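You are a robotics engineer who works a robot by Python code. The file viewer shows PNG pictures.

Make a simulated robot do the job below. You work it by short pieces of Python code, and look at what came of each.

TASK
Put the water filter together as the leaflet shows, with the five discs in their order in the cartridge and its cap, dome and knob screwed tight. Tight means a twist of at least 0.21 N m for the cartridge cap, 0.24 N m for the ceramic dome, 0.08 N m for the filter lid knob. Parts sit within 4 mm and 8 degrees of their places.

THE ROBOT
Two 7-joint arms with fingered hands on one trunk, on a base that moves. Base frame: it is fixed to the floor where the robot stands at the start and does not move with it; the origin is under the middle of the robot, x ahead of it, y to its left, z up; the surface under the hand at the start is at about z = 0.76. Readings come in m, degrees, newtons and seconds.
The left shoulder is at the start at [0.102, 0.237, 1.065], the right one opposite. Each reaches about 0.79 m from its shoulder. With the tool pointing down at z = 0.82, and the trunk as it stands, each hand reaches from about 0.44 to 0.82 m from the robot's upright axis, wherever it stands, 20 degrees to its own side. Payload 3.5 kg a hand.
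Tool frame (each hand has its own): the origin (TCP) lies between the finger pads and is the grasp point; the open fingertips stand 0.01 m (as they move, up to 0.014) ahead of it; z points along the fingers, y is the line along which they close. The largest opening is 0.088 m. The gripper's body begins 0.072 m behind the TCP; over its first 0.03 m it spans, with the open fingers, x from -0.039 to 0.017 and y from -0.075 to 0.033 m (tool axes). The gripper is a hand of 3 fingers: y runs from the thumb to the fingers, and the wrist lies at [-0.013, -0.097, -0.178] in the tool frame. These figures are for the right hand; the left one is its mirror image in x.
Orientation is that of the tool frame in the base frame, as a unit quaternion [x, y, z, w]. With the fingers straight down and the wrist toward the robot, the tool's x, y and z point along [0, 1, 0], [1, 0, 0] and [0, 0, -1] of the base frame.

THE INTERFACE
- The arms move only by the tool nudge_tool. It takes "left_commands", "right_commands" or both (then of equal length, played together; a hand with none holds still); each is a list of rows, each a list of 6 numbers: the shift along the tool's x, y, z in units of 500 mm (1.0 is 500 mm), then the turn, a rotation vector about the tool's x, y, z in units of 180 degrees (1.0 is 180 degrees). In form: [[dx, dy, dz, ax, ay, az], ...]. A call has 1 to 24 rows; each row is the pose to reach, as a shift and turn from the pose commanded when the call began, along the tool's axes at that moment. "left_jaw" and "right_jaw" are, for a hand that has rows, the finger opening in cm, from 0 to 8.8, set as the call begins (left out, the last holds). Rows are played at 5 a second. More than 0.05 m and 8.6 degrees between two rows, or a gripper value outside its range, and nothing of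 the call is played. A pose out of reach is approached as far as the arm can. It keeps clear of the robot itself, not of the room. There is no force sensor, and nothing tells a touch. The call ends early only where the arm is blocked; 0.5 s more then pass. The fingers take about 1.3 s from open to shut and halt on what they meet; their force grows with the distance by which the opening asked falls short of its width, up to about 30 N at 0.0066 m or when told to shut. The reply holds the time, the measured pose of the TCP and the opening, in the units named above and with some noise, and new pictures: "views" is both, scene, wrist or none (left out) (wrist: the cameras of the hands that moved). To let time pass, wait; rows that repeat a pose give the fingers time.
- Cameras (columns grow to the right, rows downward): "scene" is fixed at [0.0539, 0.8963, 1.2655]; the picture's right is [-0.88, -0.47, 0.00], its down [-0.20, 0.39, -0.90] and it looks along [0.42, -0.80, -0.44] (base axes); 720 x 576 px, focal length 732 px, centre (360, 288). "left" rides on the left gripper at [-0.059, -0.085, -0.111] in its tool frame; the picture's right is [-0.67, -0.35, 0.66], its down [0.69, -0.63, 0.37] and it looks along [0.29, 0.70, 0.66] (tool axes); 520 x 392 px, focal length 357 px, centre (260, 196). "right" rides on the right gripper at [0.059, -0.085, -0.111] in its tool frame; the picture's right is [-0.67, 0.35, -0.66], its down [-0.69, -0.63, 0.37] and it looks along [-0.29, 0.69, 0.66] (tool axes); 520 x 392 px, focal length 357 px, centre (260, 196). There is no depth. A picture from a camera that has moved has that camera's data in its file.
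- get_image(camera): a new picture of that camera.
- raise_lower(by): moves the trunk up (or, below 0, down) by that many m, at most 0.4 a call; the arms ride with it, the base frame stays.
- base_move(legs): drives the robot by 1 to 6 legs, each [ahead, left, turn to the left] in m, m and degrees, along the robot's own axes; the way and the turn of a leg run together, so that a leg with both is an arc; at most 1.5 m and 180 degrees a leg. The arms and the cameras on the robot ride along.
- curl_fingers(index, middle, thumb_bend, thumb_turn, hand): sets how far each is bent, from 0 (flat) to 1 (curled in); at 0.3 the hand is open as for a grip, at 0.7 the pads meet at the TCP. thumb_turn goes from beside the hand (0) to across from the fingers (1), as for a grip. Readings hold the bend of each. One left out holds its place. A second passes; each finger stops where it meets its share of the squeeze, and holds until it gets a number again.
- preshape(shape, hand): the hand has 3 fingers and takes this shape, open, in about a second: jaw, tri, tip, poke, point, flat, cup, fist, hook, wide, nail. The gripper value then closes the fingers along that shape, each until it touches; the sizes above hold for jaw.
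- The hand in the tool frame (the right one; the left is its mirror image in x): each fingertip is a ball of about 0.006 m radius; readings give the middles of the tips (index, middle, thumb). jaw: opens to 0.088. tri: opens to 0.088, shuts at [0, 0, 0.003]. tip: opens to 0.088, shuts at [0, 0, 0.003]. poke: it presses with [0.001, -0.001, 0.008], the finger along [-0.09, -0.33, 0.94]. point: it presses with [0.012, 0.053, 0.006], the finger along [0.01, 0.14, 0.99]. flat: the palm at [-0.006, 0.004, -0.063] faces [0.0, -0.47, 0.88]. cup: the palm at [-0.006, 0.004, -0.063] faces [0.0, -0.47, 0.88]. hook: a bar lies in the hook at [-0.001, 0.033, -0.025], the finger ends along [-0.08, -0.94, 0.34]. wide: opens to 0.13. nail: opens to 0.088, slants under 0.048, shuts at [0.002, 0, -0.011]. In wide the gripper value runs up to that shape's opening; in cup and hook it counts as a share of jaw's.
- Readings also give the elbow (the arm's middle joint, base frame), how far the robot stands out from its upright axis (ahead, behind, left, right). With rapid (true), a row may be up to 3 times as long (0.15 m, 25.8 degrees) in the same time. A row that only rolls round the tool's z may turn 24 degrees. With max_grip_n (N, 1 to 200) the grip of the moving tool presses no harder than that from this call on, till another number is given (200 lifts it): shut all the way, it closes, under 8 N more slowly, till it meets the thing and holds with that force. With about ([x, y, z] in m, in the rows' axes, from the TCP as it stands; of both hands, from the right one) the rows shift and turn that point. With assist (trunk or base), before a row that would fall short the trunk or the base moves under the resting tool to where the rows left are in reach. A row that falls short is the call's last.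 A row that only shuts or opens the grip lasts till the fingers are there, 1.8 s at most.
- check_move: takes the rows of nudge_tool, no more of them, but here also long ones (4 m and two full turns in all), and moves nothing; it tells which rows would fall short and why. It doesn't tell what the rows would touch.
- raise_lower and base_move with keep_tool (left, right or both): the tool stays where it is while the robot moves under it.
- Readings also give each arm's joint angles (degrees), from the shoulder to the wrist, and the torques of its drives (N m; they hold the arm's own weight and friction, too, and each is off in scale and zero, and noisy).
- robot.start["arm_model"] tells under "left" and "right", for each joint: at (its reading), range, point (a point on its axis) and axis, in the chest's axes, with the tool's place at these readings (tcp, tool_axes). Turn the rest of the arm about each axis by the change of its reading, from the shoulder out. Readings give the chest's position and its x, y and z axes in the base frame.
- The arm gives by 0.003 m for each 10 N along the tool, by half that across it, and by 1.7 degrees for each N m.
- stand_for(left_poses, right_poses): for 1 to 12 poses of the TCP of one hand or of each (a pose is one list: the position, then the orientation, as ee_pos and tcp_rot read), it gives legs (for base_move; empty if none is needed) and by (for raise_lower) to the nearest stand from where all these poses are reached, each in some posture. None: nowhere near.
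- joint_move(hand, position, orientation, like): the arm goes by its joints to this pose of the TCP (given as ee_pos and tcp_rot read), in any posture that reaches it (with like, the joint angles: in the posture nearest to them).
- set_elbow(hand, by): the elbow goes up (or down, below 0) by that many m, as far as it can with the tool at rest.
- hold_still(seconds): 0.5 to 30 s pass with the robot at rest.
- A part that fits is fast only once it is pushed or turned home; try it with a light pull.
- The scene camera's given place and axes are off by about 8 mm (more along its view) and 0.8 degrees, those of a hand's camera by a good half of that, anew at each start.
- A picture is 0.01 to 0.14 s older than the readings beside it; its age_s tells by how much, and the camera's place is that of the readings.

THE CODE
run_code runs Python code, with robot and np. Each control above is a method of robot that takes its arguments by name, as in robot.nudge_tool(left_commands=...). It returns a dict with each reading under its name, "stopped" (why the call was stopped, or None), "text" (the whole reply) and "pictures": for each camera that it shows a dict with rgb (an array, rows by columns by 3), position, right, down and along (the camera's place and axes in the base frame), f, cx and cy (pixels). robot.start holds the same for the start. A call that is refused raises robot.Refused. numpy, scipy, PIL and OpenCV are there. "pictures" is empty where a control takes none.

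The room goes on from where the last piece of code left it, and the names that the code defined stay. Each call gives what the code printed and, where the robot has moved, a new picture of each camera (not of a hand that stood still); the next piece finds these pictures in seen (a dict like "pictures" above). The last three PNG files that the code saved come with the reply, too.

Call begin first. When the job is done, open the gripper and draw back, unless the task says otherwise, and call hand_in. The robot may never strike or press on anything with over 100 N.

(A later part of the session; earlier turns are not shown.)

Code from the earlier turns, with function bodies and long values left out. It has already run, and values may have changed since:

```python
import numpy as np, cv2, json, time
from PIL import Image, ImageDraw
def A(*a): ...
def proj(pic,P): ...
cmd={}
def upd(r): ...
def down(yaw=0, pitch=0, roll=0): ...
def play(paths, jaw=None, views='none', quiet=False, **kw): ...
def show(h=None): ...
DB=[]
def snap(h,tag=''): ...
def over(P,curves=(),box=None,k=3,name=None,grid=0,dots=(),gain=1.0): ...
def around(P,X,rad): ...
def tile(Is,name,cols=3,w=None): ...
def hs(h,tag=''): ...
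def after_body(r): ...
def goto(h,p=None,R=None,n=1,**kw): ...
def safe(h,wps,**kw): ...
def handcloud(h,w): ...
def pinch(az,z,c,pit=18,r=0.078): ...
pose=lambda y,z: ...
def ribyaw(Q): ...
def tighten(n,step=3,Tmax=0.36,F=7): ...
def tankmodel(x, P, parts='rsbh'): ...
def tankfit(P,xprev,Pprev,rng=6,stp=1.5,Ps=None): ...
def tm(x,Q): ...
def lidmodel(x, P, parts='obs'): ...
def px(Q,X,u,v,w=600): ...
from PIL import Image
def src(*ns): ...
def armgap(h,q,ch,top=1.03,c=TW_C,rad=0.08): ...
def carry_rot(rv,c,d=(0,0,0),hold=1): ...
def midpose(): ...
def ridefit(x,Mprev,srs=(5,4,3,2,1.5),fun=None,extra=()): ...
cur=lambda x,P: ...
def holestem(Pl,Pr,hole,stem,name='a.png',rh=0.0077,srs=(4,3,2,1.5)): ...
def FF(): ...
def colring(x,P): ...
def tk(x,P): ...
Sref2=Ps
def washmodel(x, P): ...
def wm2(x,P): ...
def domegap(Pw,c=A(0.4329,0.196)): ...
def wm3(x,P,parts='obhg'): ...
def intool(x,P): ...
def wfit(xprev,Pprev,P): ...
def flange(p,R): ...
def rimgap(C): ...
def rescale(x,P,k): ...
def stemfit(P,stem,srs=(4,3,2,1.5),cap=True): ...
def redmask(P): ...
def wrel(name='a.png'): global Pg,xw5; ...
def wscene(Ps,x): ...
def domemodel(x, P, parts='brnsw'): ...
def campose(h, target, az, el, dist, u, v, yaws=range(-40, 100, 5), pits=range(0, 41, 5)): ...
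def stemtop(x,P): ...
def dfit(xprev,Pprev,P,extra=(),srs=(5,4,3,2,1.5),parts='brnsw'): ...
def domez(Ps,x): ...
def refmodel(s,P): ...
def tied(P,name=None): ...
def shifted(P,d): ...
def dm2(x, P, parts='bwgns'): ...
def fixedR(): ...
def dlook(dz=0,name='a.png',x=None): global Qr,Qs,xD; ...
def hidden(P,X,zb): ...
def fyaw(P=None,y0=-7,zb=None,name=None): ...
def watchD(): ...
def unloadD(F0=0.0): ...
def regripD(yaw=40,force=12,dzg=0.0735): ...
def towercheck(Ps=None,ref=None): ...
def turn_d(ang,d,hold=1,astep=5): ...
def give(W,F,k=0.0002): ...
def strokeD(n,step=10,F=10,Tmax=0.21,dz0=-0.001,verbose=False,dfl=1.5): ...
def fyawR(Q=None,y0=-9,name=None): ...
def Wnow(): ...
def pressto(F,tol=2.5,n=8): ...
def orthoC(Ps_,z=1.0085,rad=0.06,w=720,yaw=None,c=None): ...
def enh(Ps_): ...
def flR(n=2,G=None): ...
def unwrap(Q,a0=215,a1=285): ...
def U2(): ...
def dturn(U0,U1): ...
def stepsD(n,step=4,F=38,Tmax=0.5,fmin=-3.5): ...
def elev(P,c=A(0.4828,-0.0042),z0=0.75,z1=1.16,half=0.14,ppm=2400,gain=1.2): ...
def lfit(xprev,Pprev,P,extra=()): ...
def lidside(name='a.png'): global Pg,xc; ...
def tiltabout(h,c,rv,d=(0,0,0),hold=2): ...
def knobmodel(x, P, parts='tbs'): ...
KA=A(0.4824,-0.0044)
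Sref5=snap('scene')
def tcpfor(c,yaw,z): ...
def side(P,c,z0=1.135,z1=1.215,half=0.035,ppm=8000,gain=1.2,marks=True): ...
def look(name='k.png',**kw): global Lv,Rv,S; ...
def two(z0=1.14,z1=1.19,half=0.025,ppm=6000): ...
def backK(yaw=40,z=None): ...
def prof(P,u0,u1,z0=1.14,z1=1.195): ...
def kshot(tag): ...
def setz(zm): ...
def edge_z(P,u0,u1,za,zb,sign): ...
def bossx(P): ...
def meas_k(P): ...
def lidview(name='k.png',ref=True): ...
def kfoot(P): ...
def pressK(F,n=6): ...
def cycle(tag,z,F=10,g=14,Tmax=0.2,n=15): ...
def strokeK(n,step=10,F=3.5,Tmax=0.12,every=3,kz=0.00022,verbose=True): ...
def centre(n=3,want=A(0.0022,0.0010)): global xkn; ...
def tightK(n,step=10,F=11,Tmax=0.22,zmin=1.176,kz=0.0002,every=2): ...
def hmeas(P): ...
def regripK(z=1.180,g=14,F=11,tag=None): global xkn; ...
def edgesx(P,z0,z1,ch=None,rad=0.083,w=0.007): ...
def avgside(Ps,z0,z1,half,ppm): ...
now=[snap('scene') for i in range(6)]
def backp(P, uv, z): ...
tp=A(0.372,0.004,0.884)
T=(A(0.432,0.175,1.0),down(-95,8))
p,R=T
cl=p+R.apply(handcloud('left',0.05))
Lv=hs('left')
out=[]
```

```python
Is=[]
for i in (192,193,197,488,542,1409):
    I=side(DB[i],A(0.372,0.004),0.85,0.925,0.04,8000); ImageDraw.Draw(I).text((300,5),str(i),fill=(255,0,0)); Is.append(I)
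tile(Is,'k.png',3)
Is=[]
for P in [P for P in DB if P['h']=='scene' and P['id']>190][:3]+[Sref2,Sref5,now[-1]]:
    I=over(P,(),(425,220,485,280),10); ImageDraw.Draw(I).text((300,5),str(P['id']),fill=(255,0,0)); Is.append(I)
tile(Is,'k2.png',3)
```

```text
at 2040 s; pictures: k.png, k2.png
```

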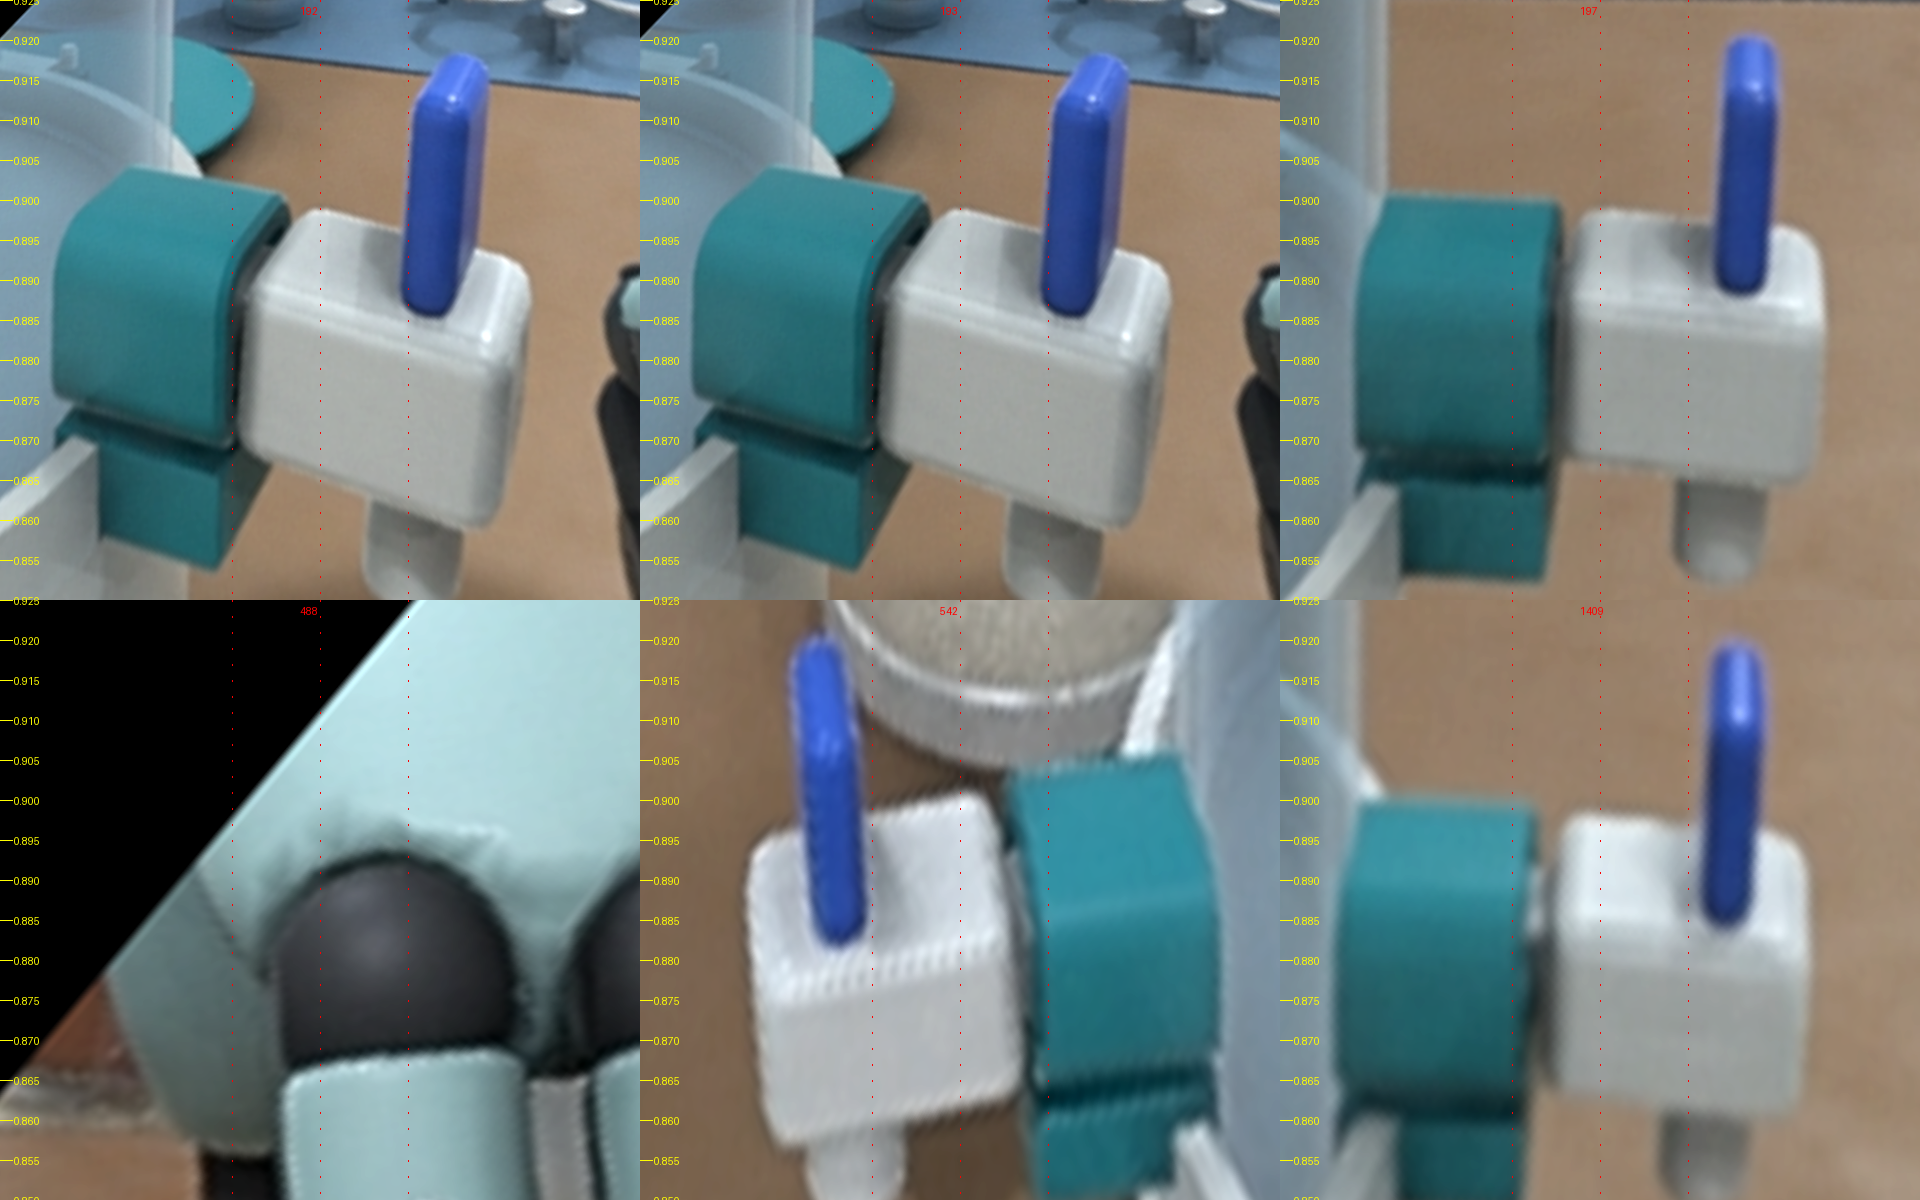

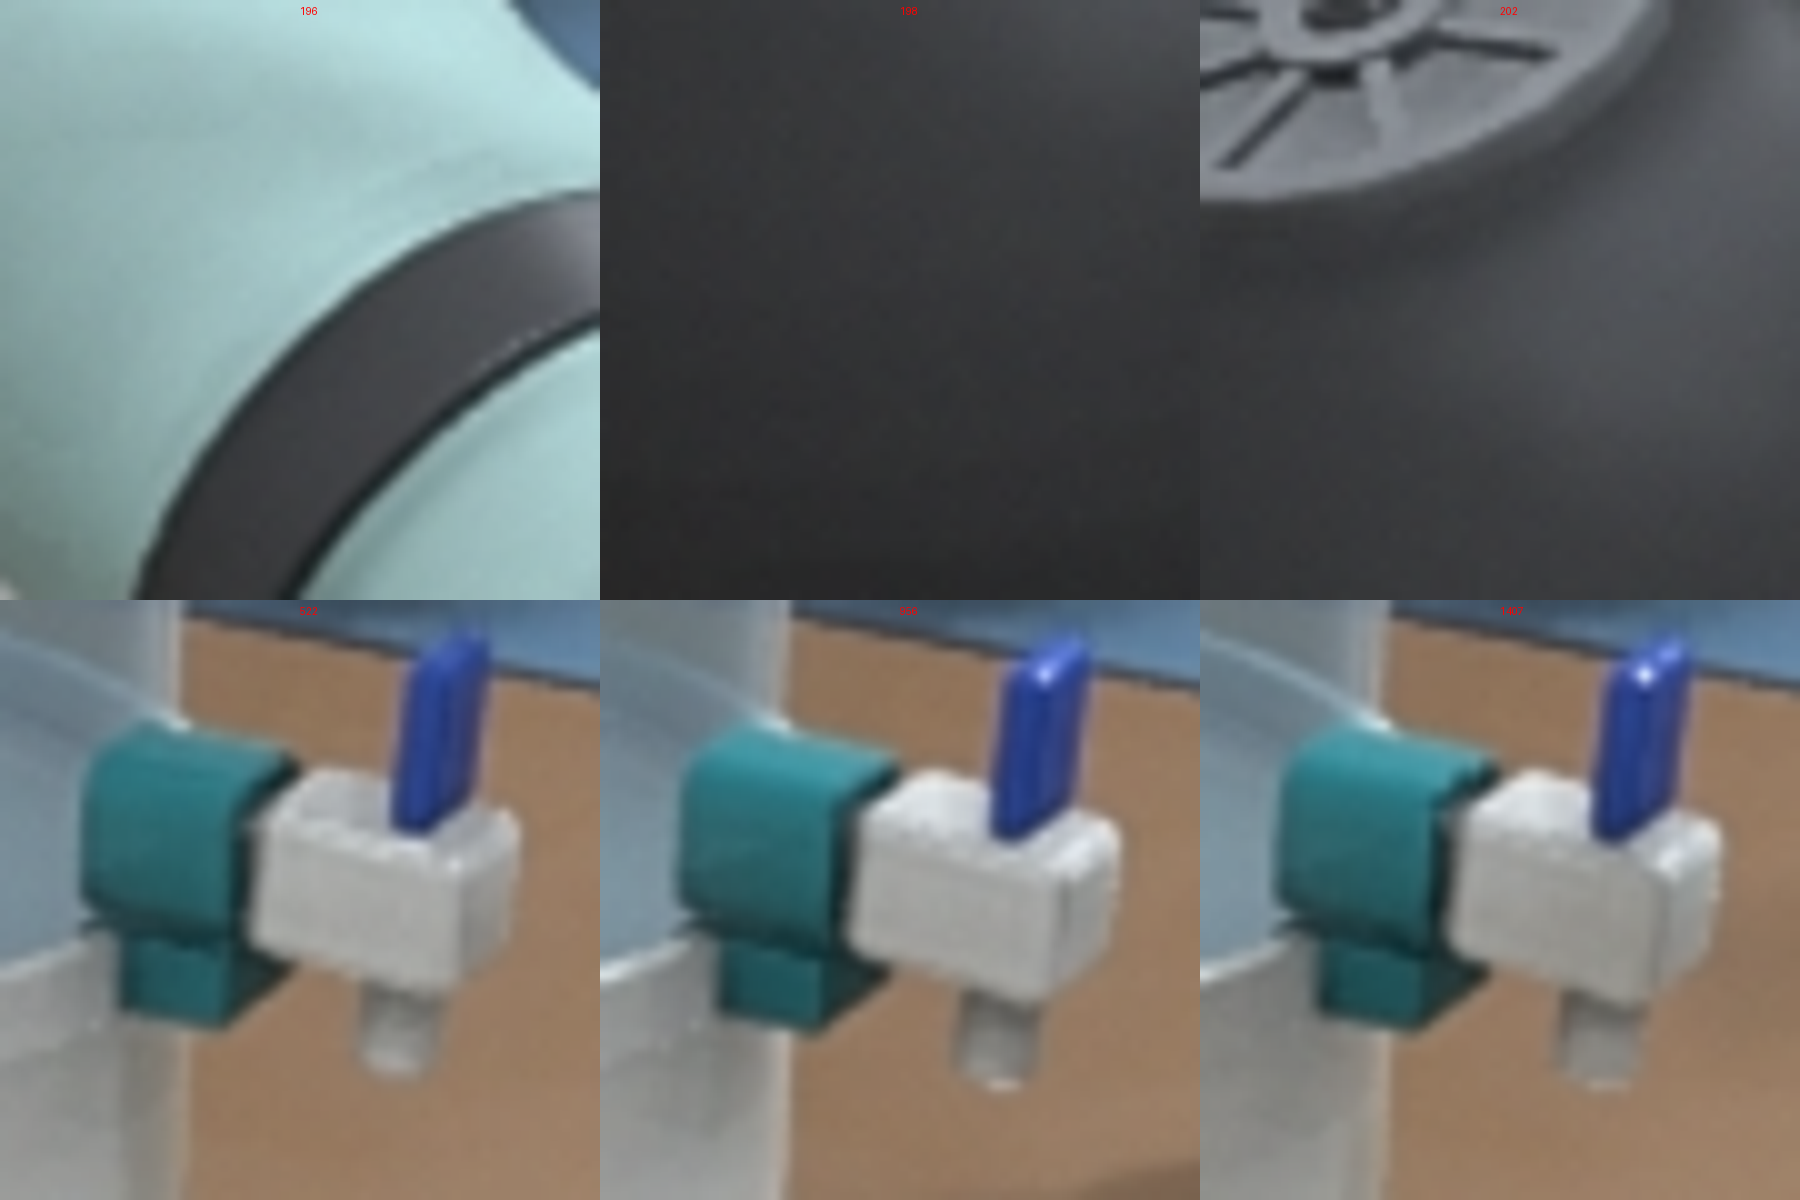

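```python
r=safe('left',[(A(0.40,0.22,1.05),down(-85,4)),(A(0.30,0.23,1.12),down(-40))],step=0.025)
play({'left':[cmd['left']]*3,'right':[cmd['right']]*3},jaw=8.0,quiet=True,max_grip_n=30)
Sa=snap('scene')
upd(robot.hold_still(seconds=5))
Sb=snap('scene'); towercheck(Sb,now[-1]); show()
S0=robot.start['pictures']['scene']['rgb']
tile([Image.fromarray(S0),Image.fromarray(Sb['rgb'])],'k.png',2,960)
Lv=snap('left'); over(Lv,(),None,3,'l.png');
```

```text
{'stand': [0.25, 0.0], 'tap': [0.0, 0.0], 'collar': [0.0, 0.0], 'collarR': [-0.5, 0.25], 'upper': [0.0, 0.0]}
left p [0.298  0.2299 1.1196] err mm [-2.  -0.1 -0.4] aerr [-0.36 -0.04 -0.05] w 0.0793 q [83.4, 87.7, -42.4, 110.1, 130.1, -87.0, 33.7] elb [0.0338, 0.4842, 1.1947]
right p [ 0.2397 -0.2403  0.9908] err mm [ 1.1  0.7 -0.1] aerr [ 0.19 -0.13 -0.  ] w 0.0797 q [61.9, 90.6, -39.4, 138.0, 95.4, -77.6, 72.0] elb [0.0006, -0.5302, 1.1547]
at 2049 s; pictures: scene, right, left, k.png, l.png
```

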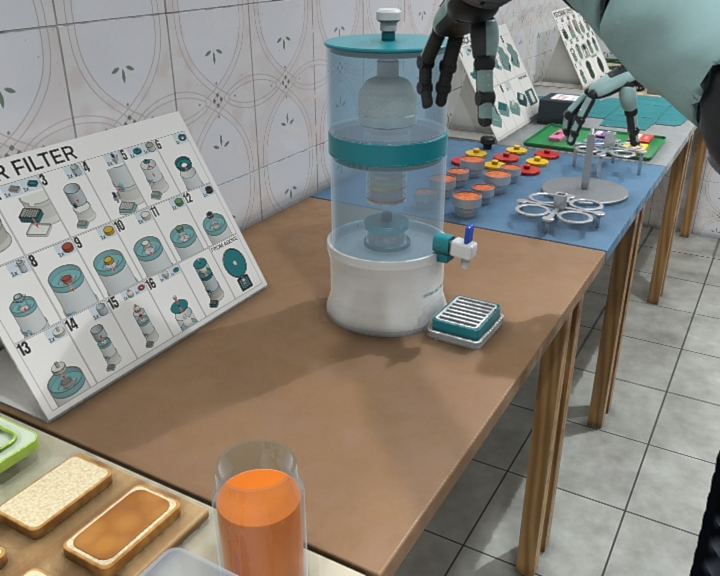

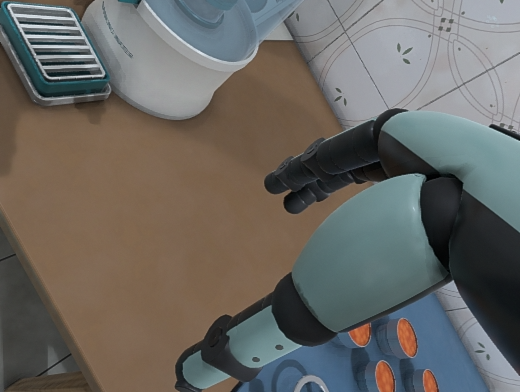

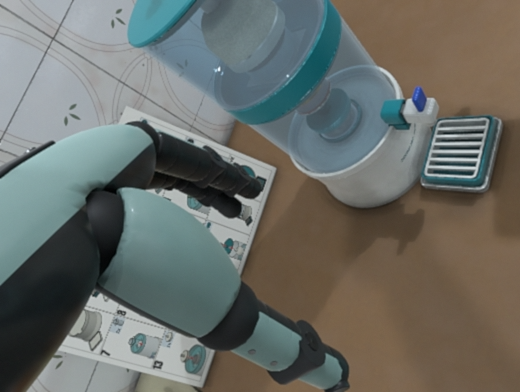

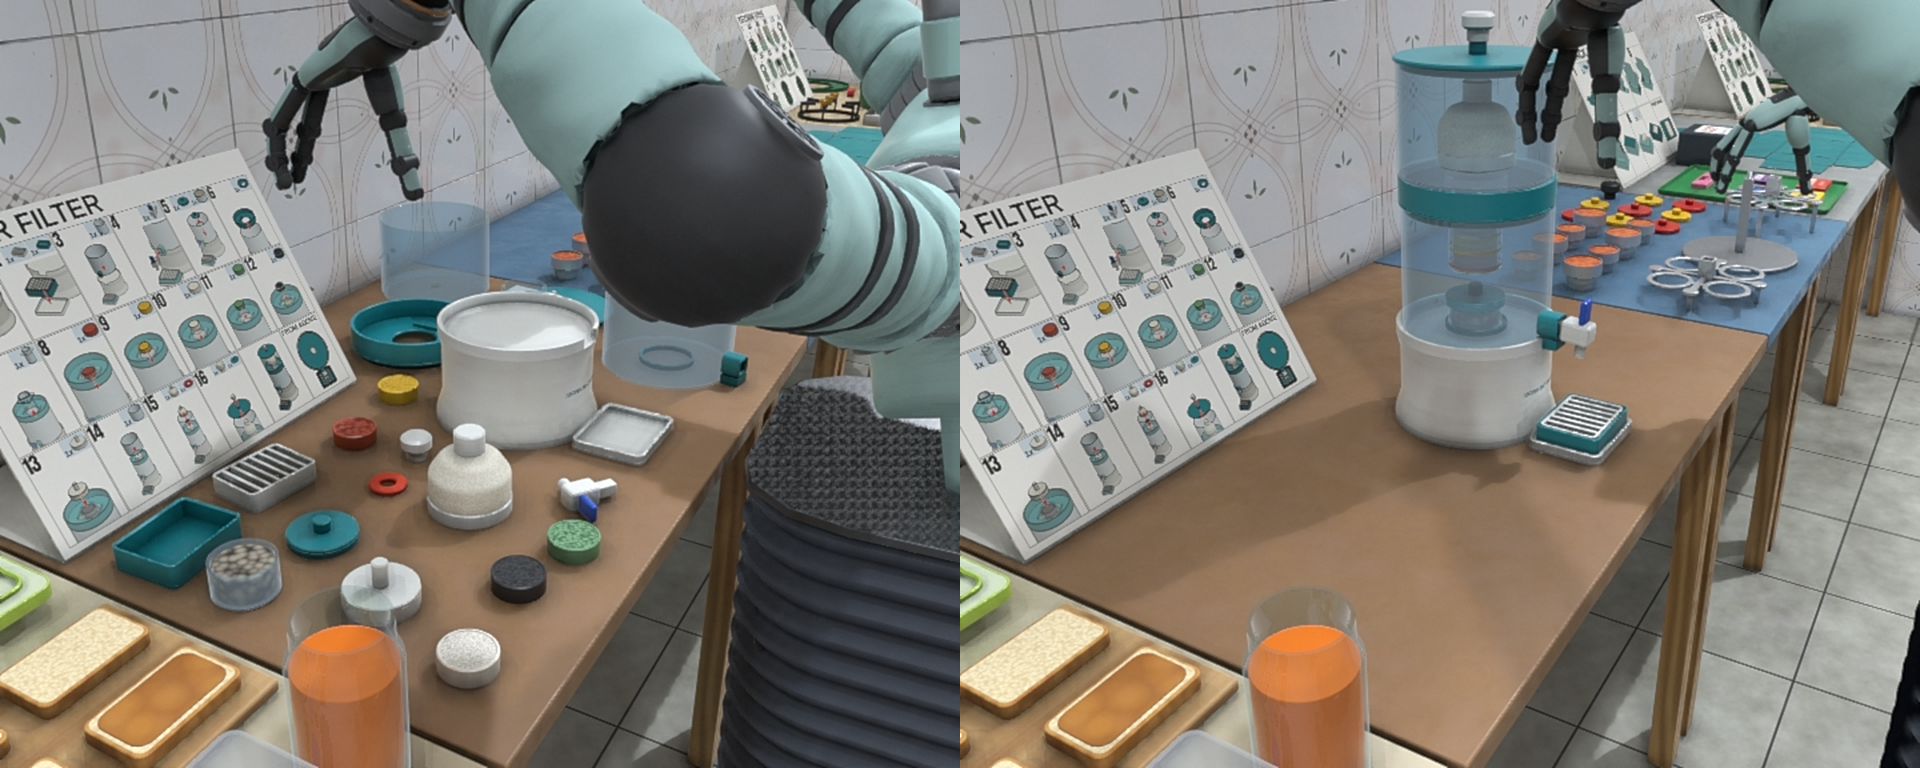

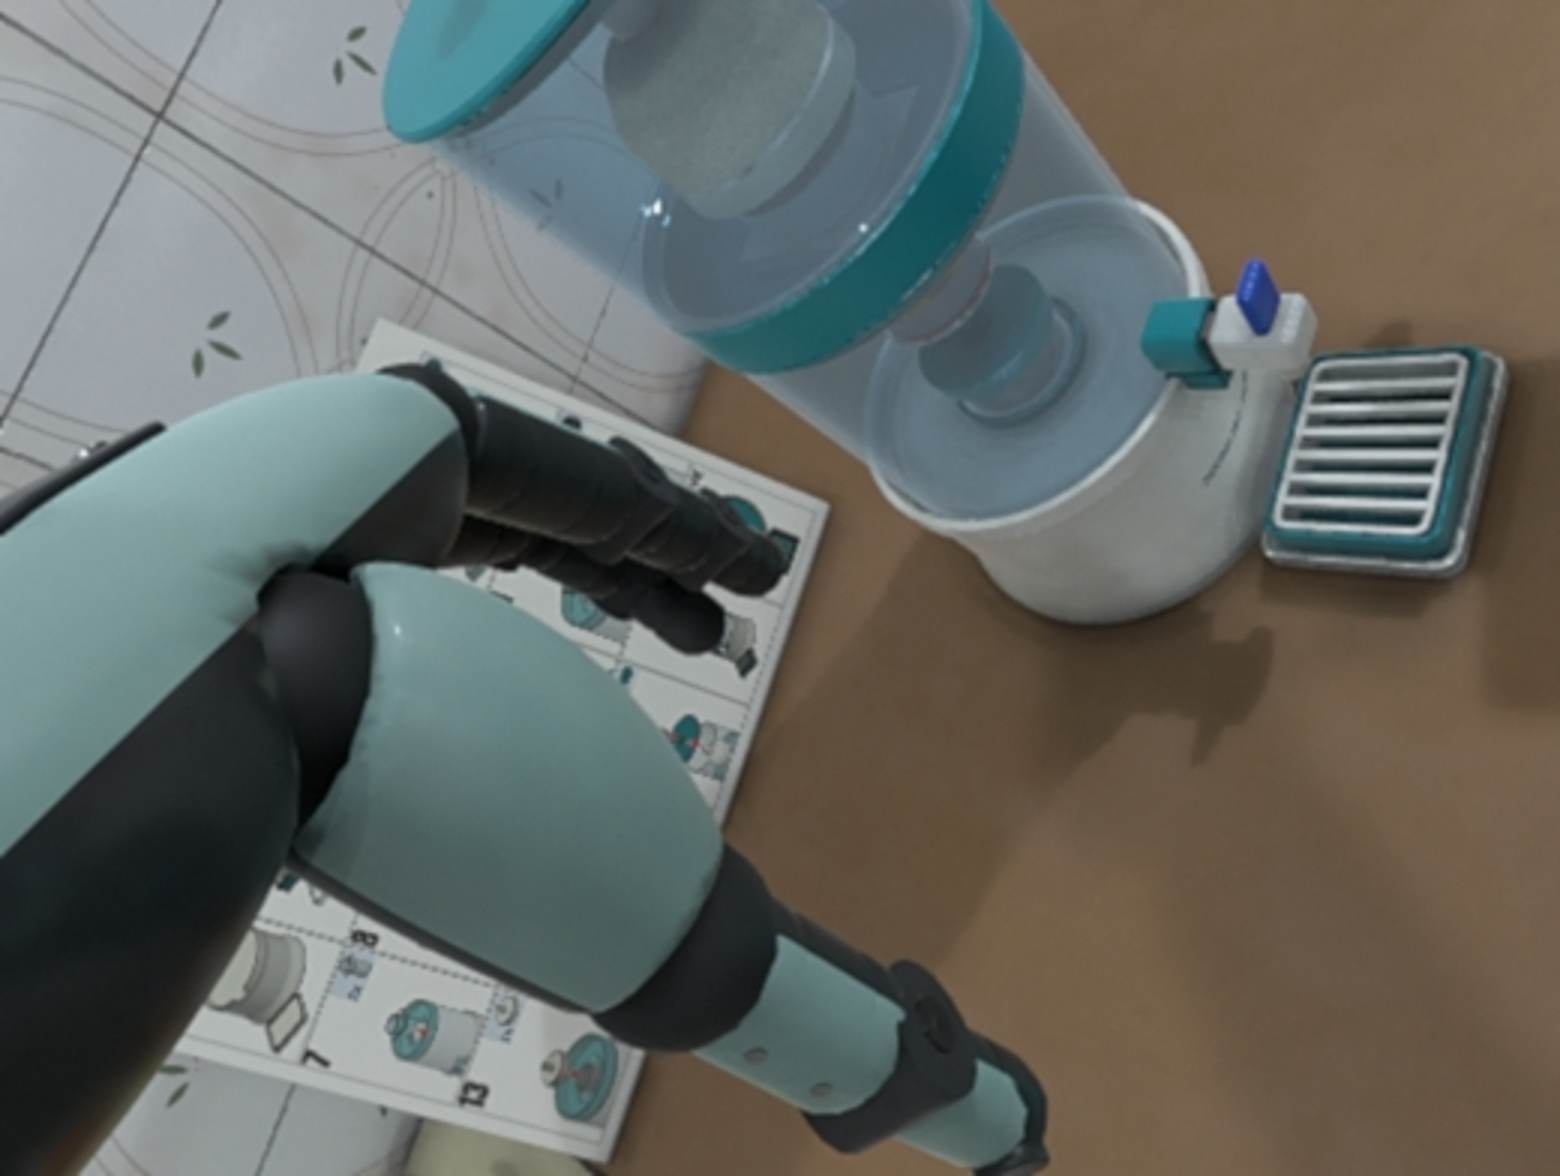

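Request:
hand_in()

```text
Handed in.
```

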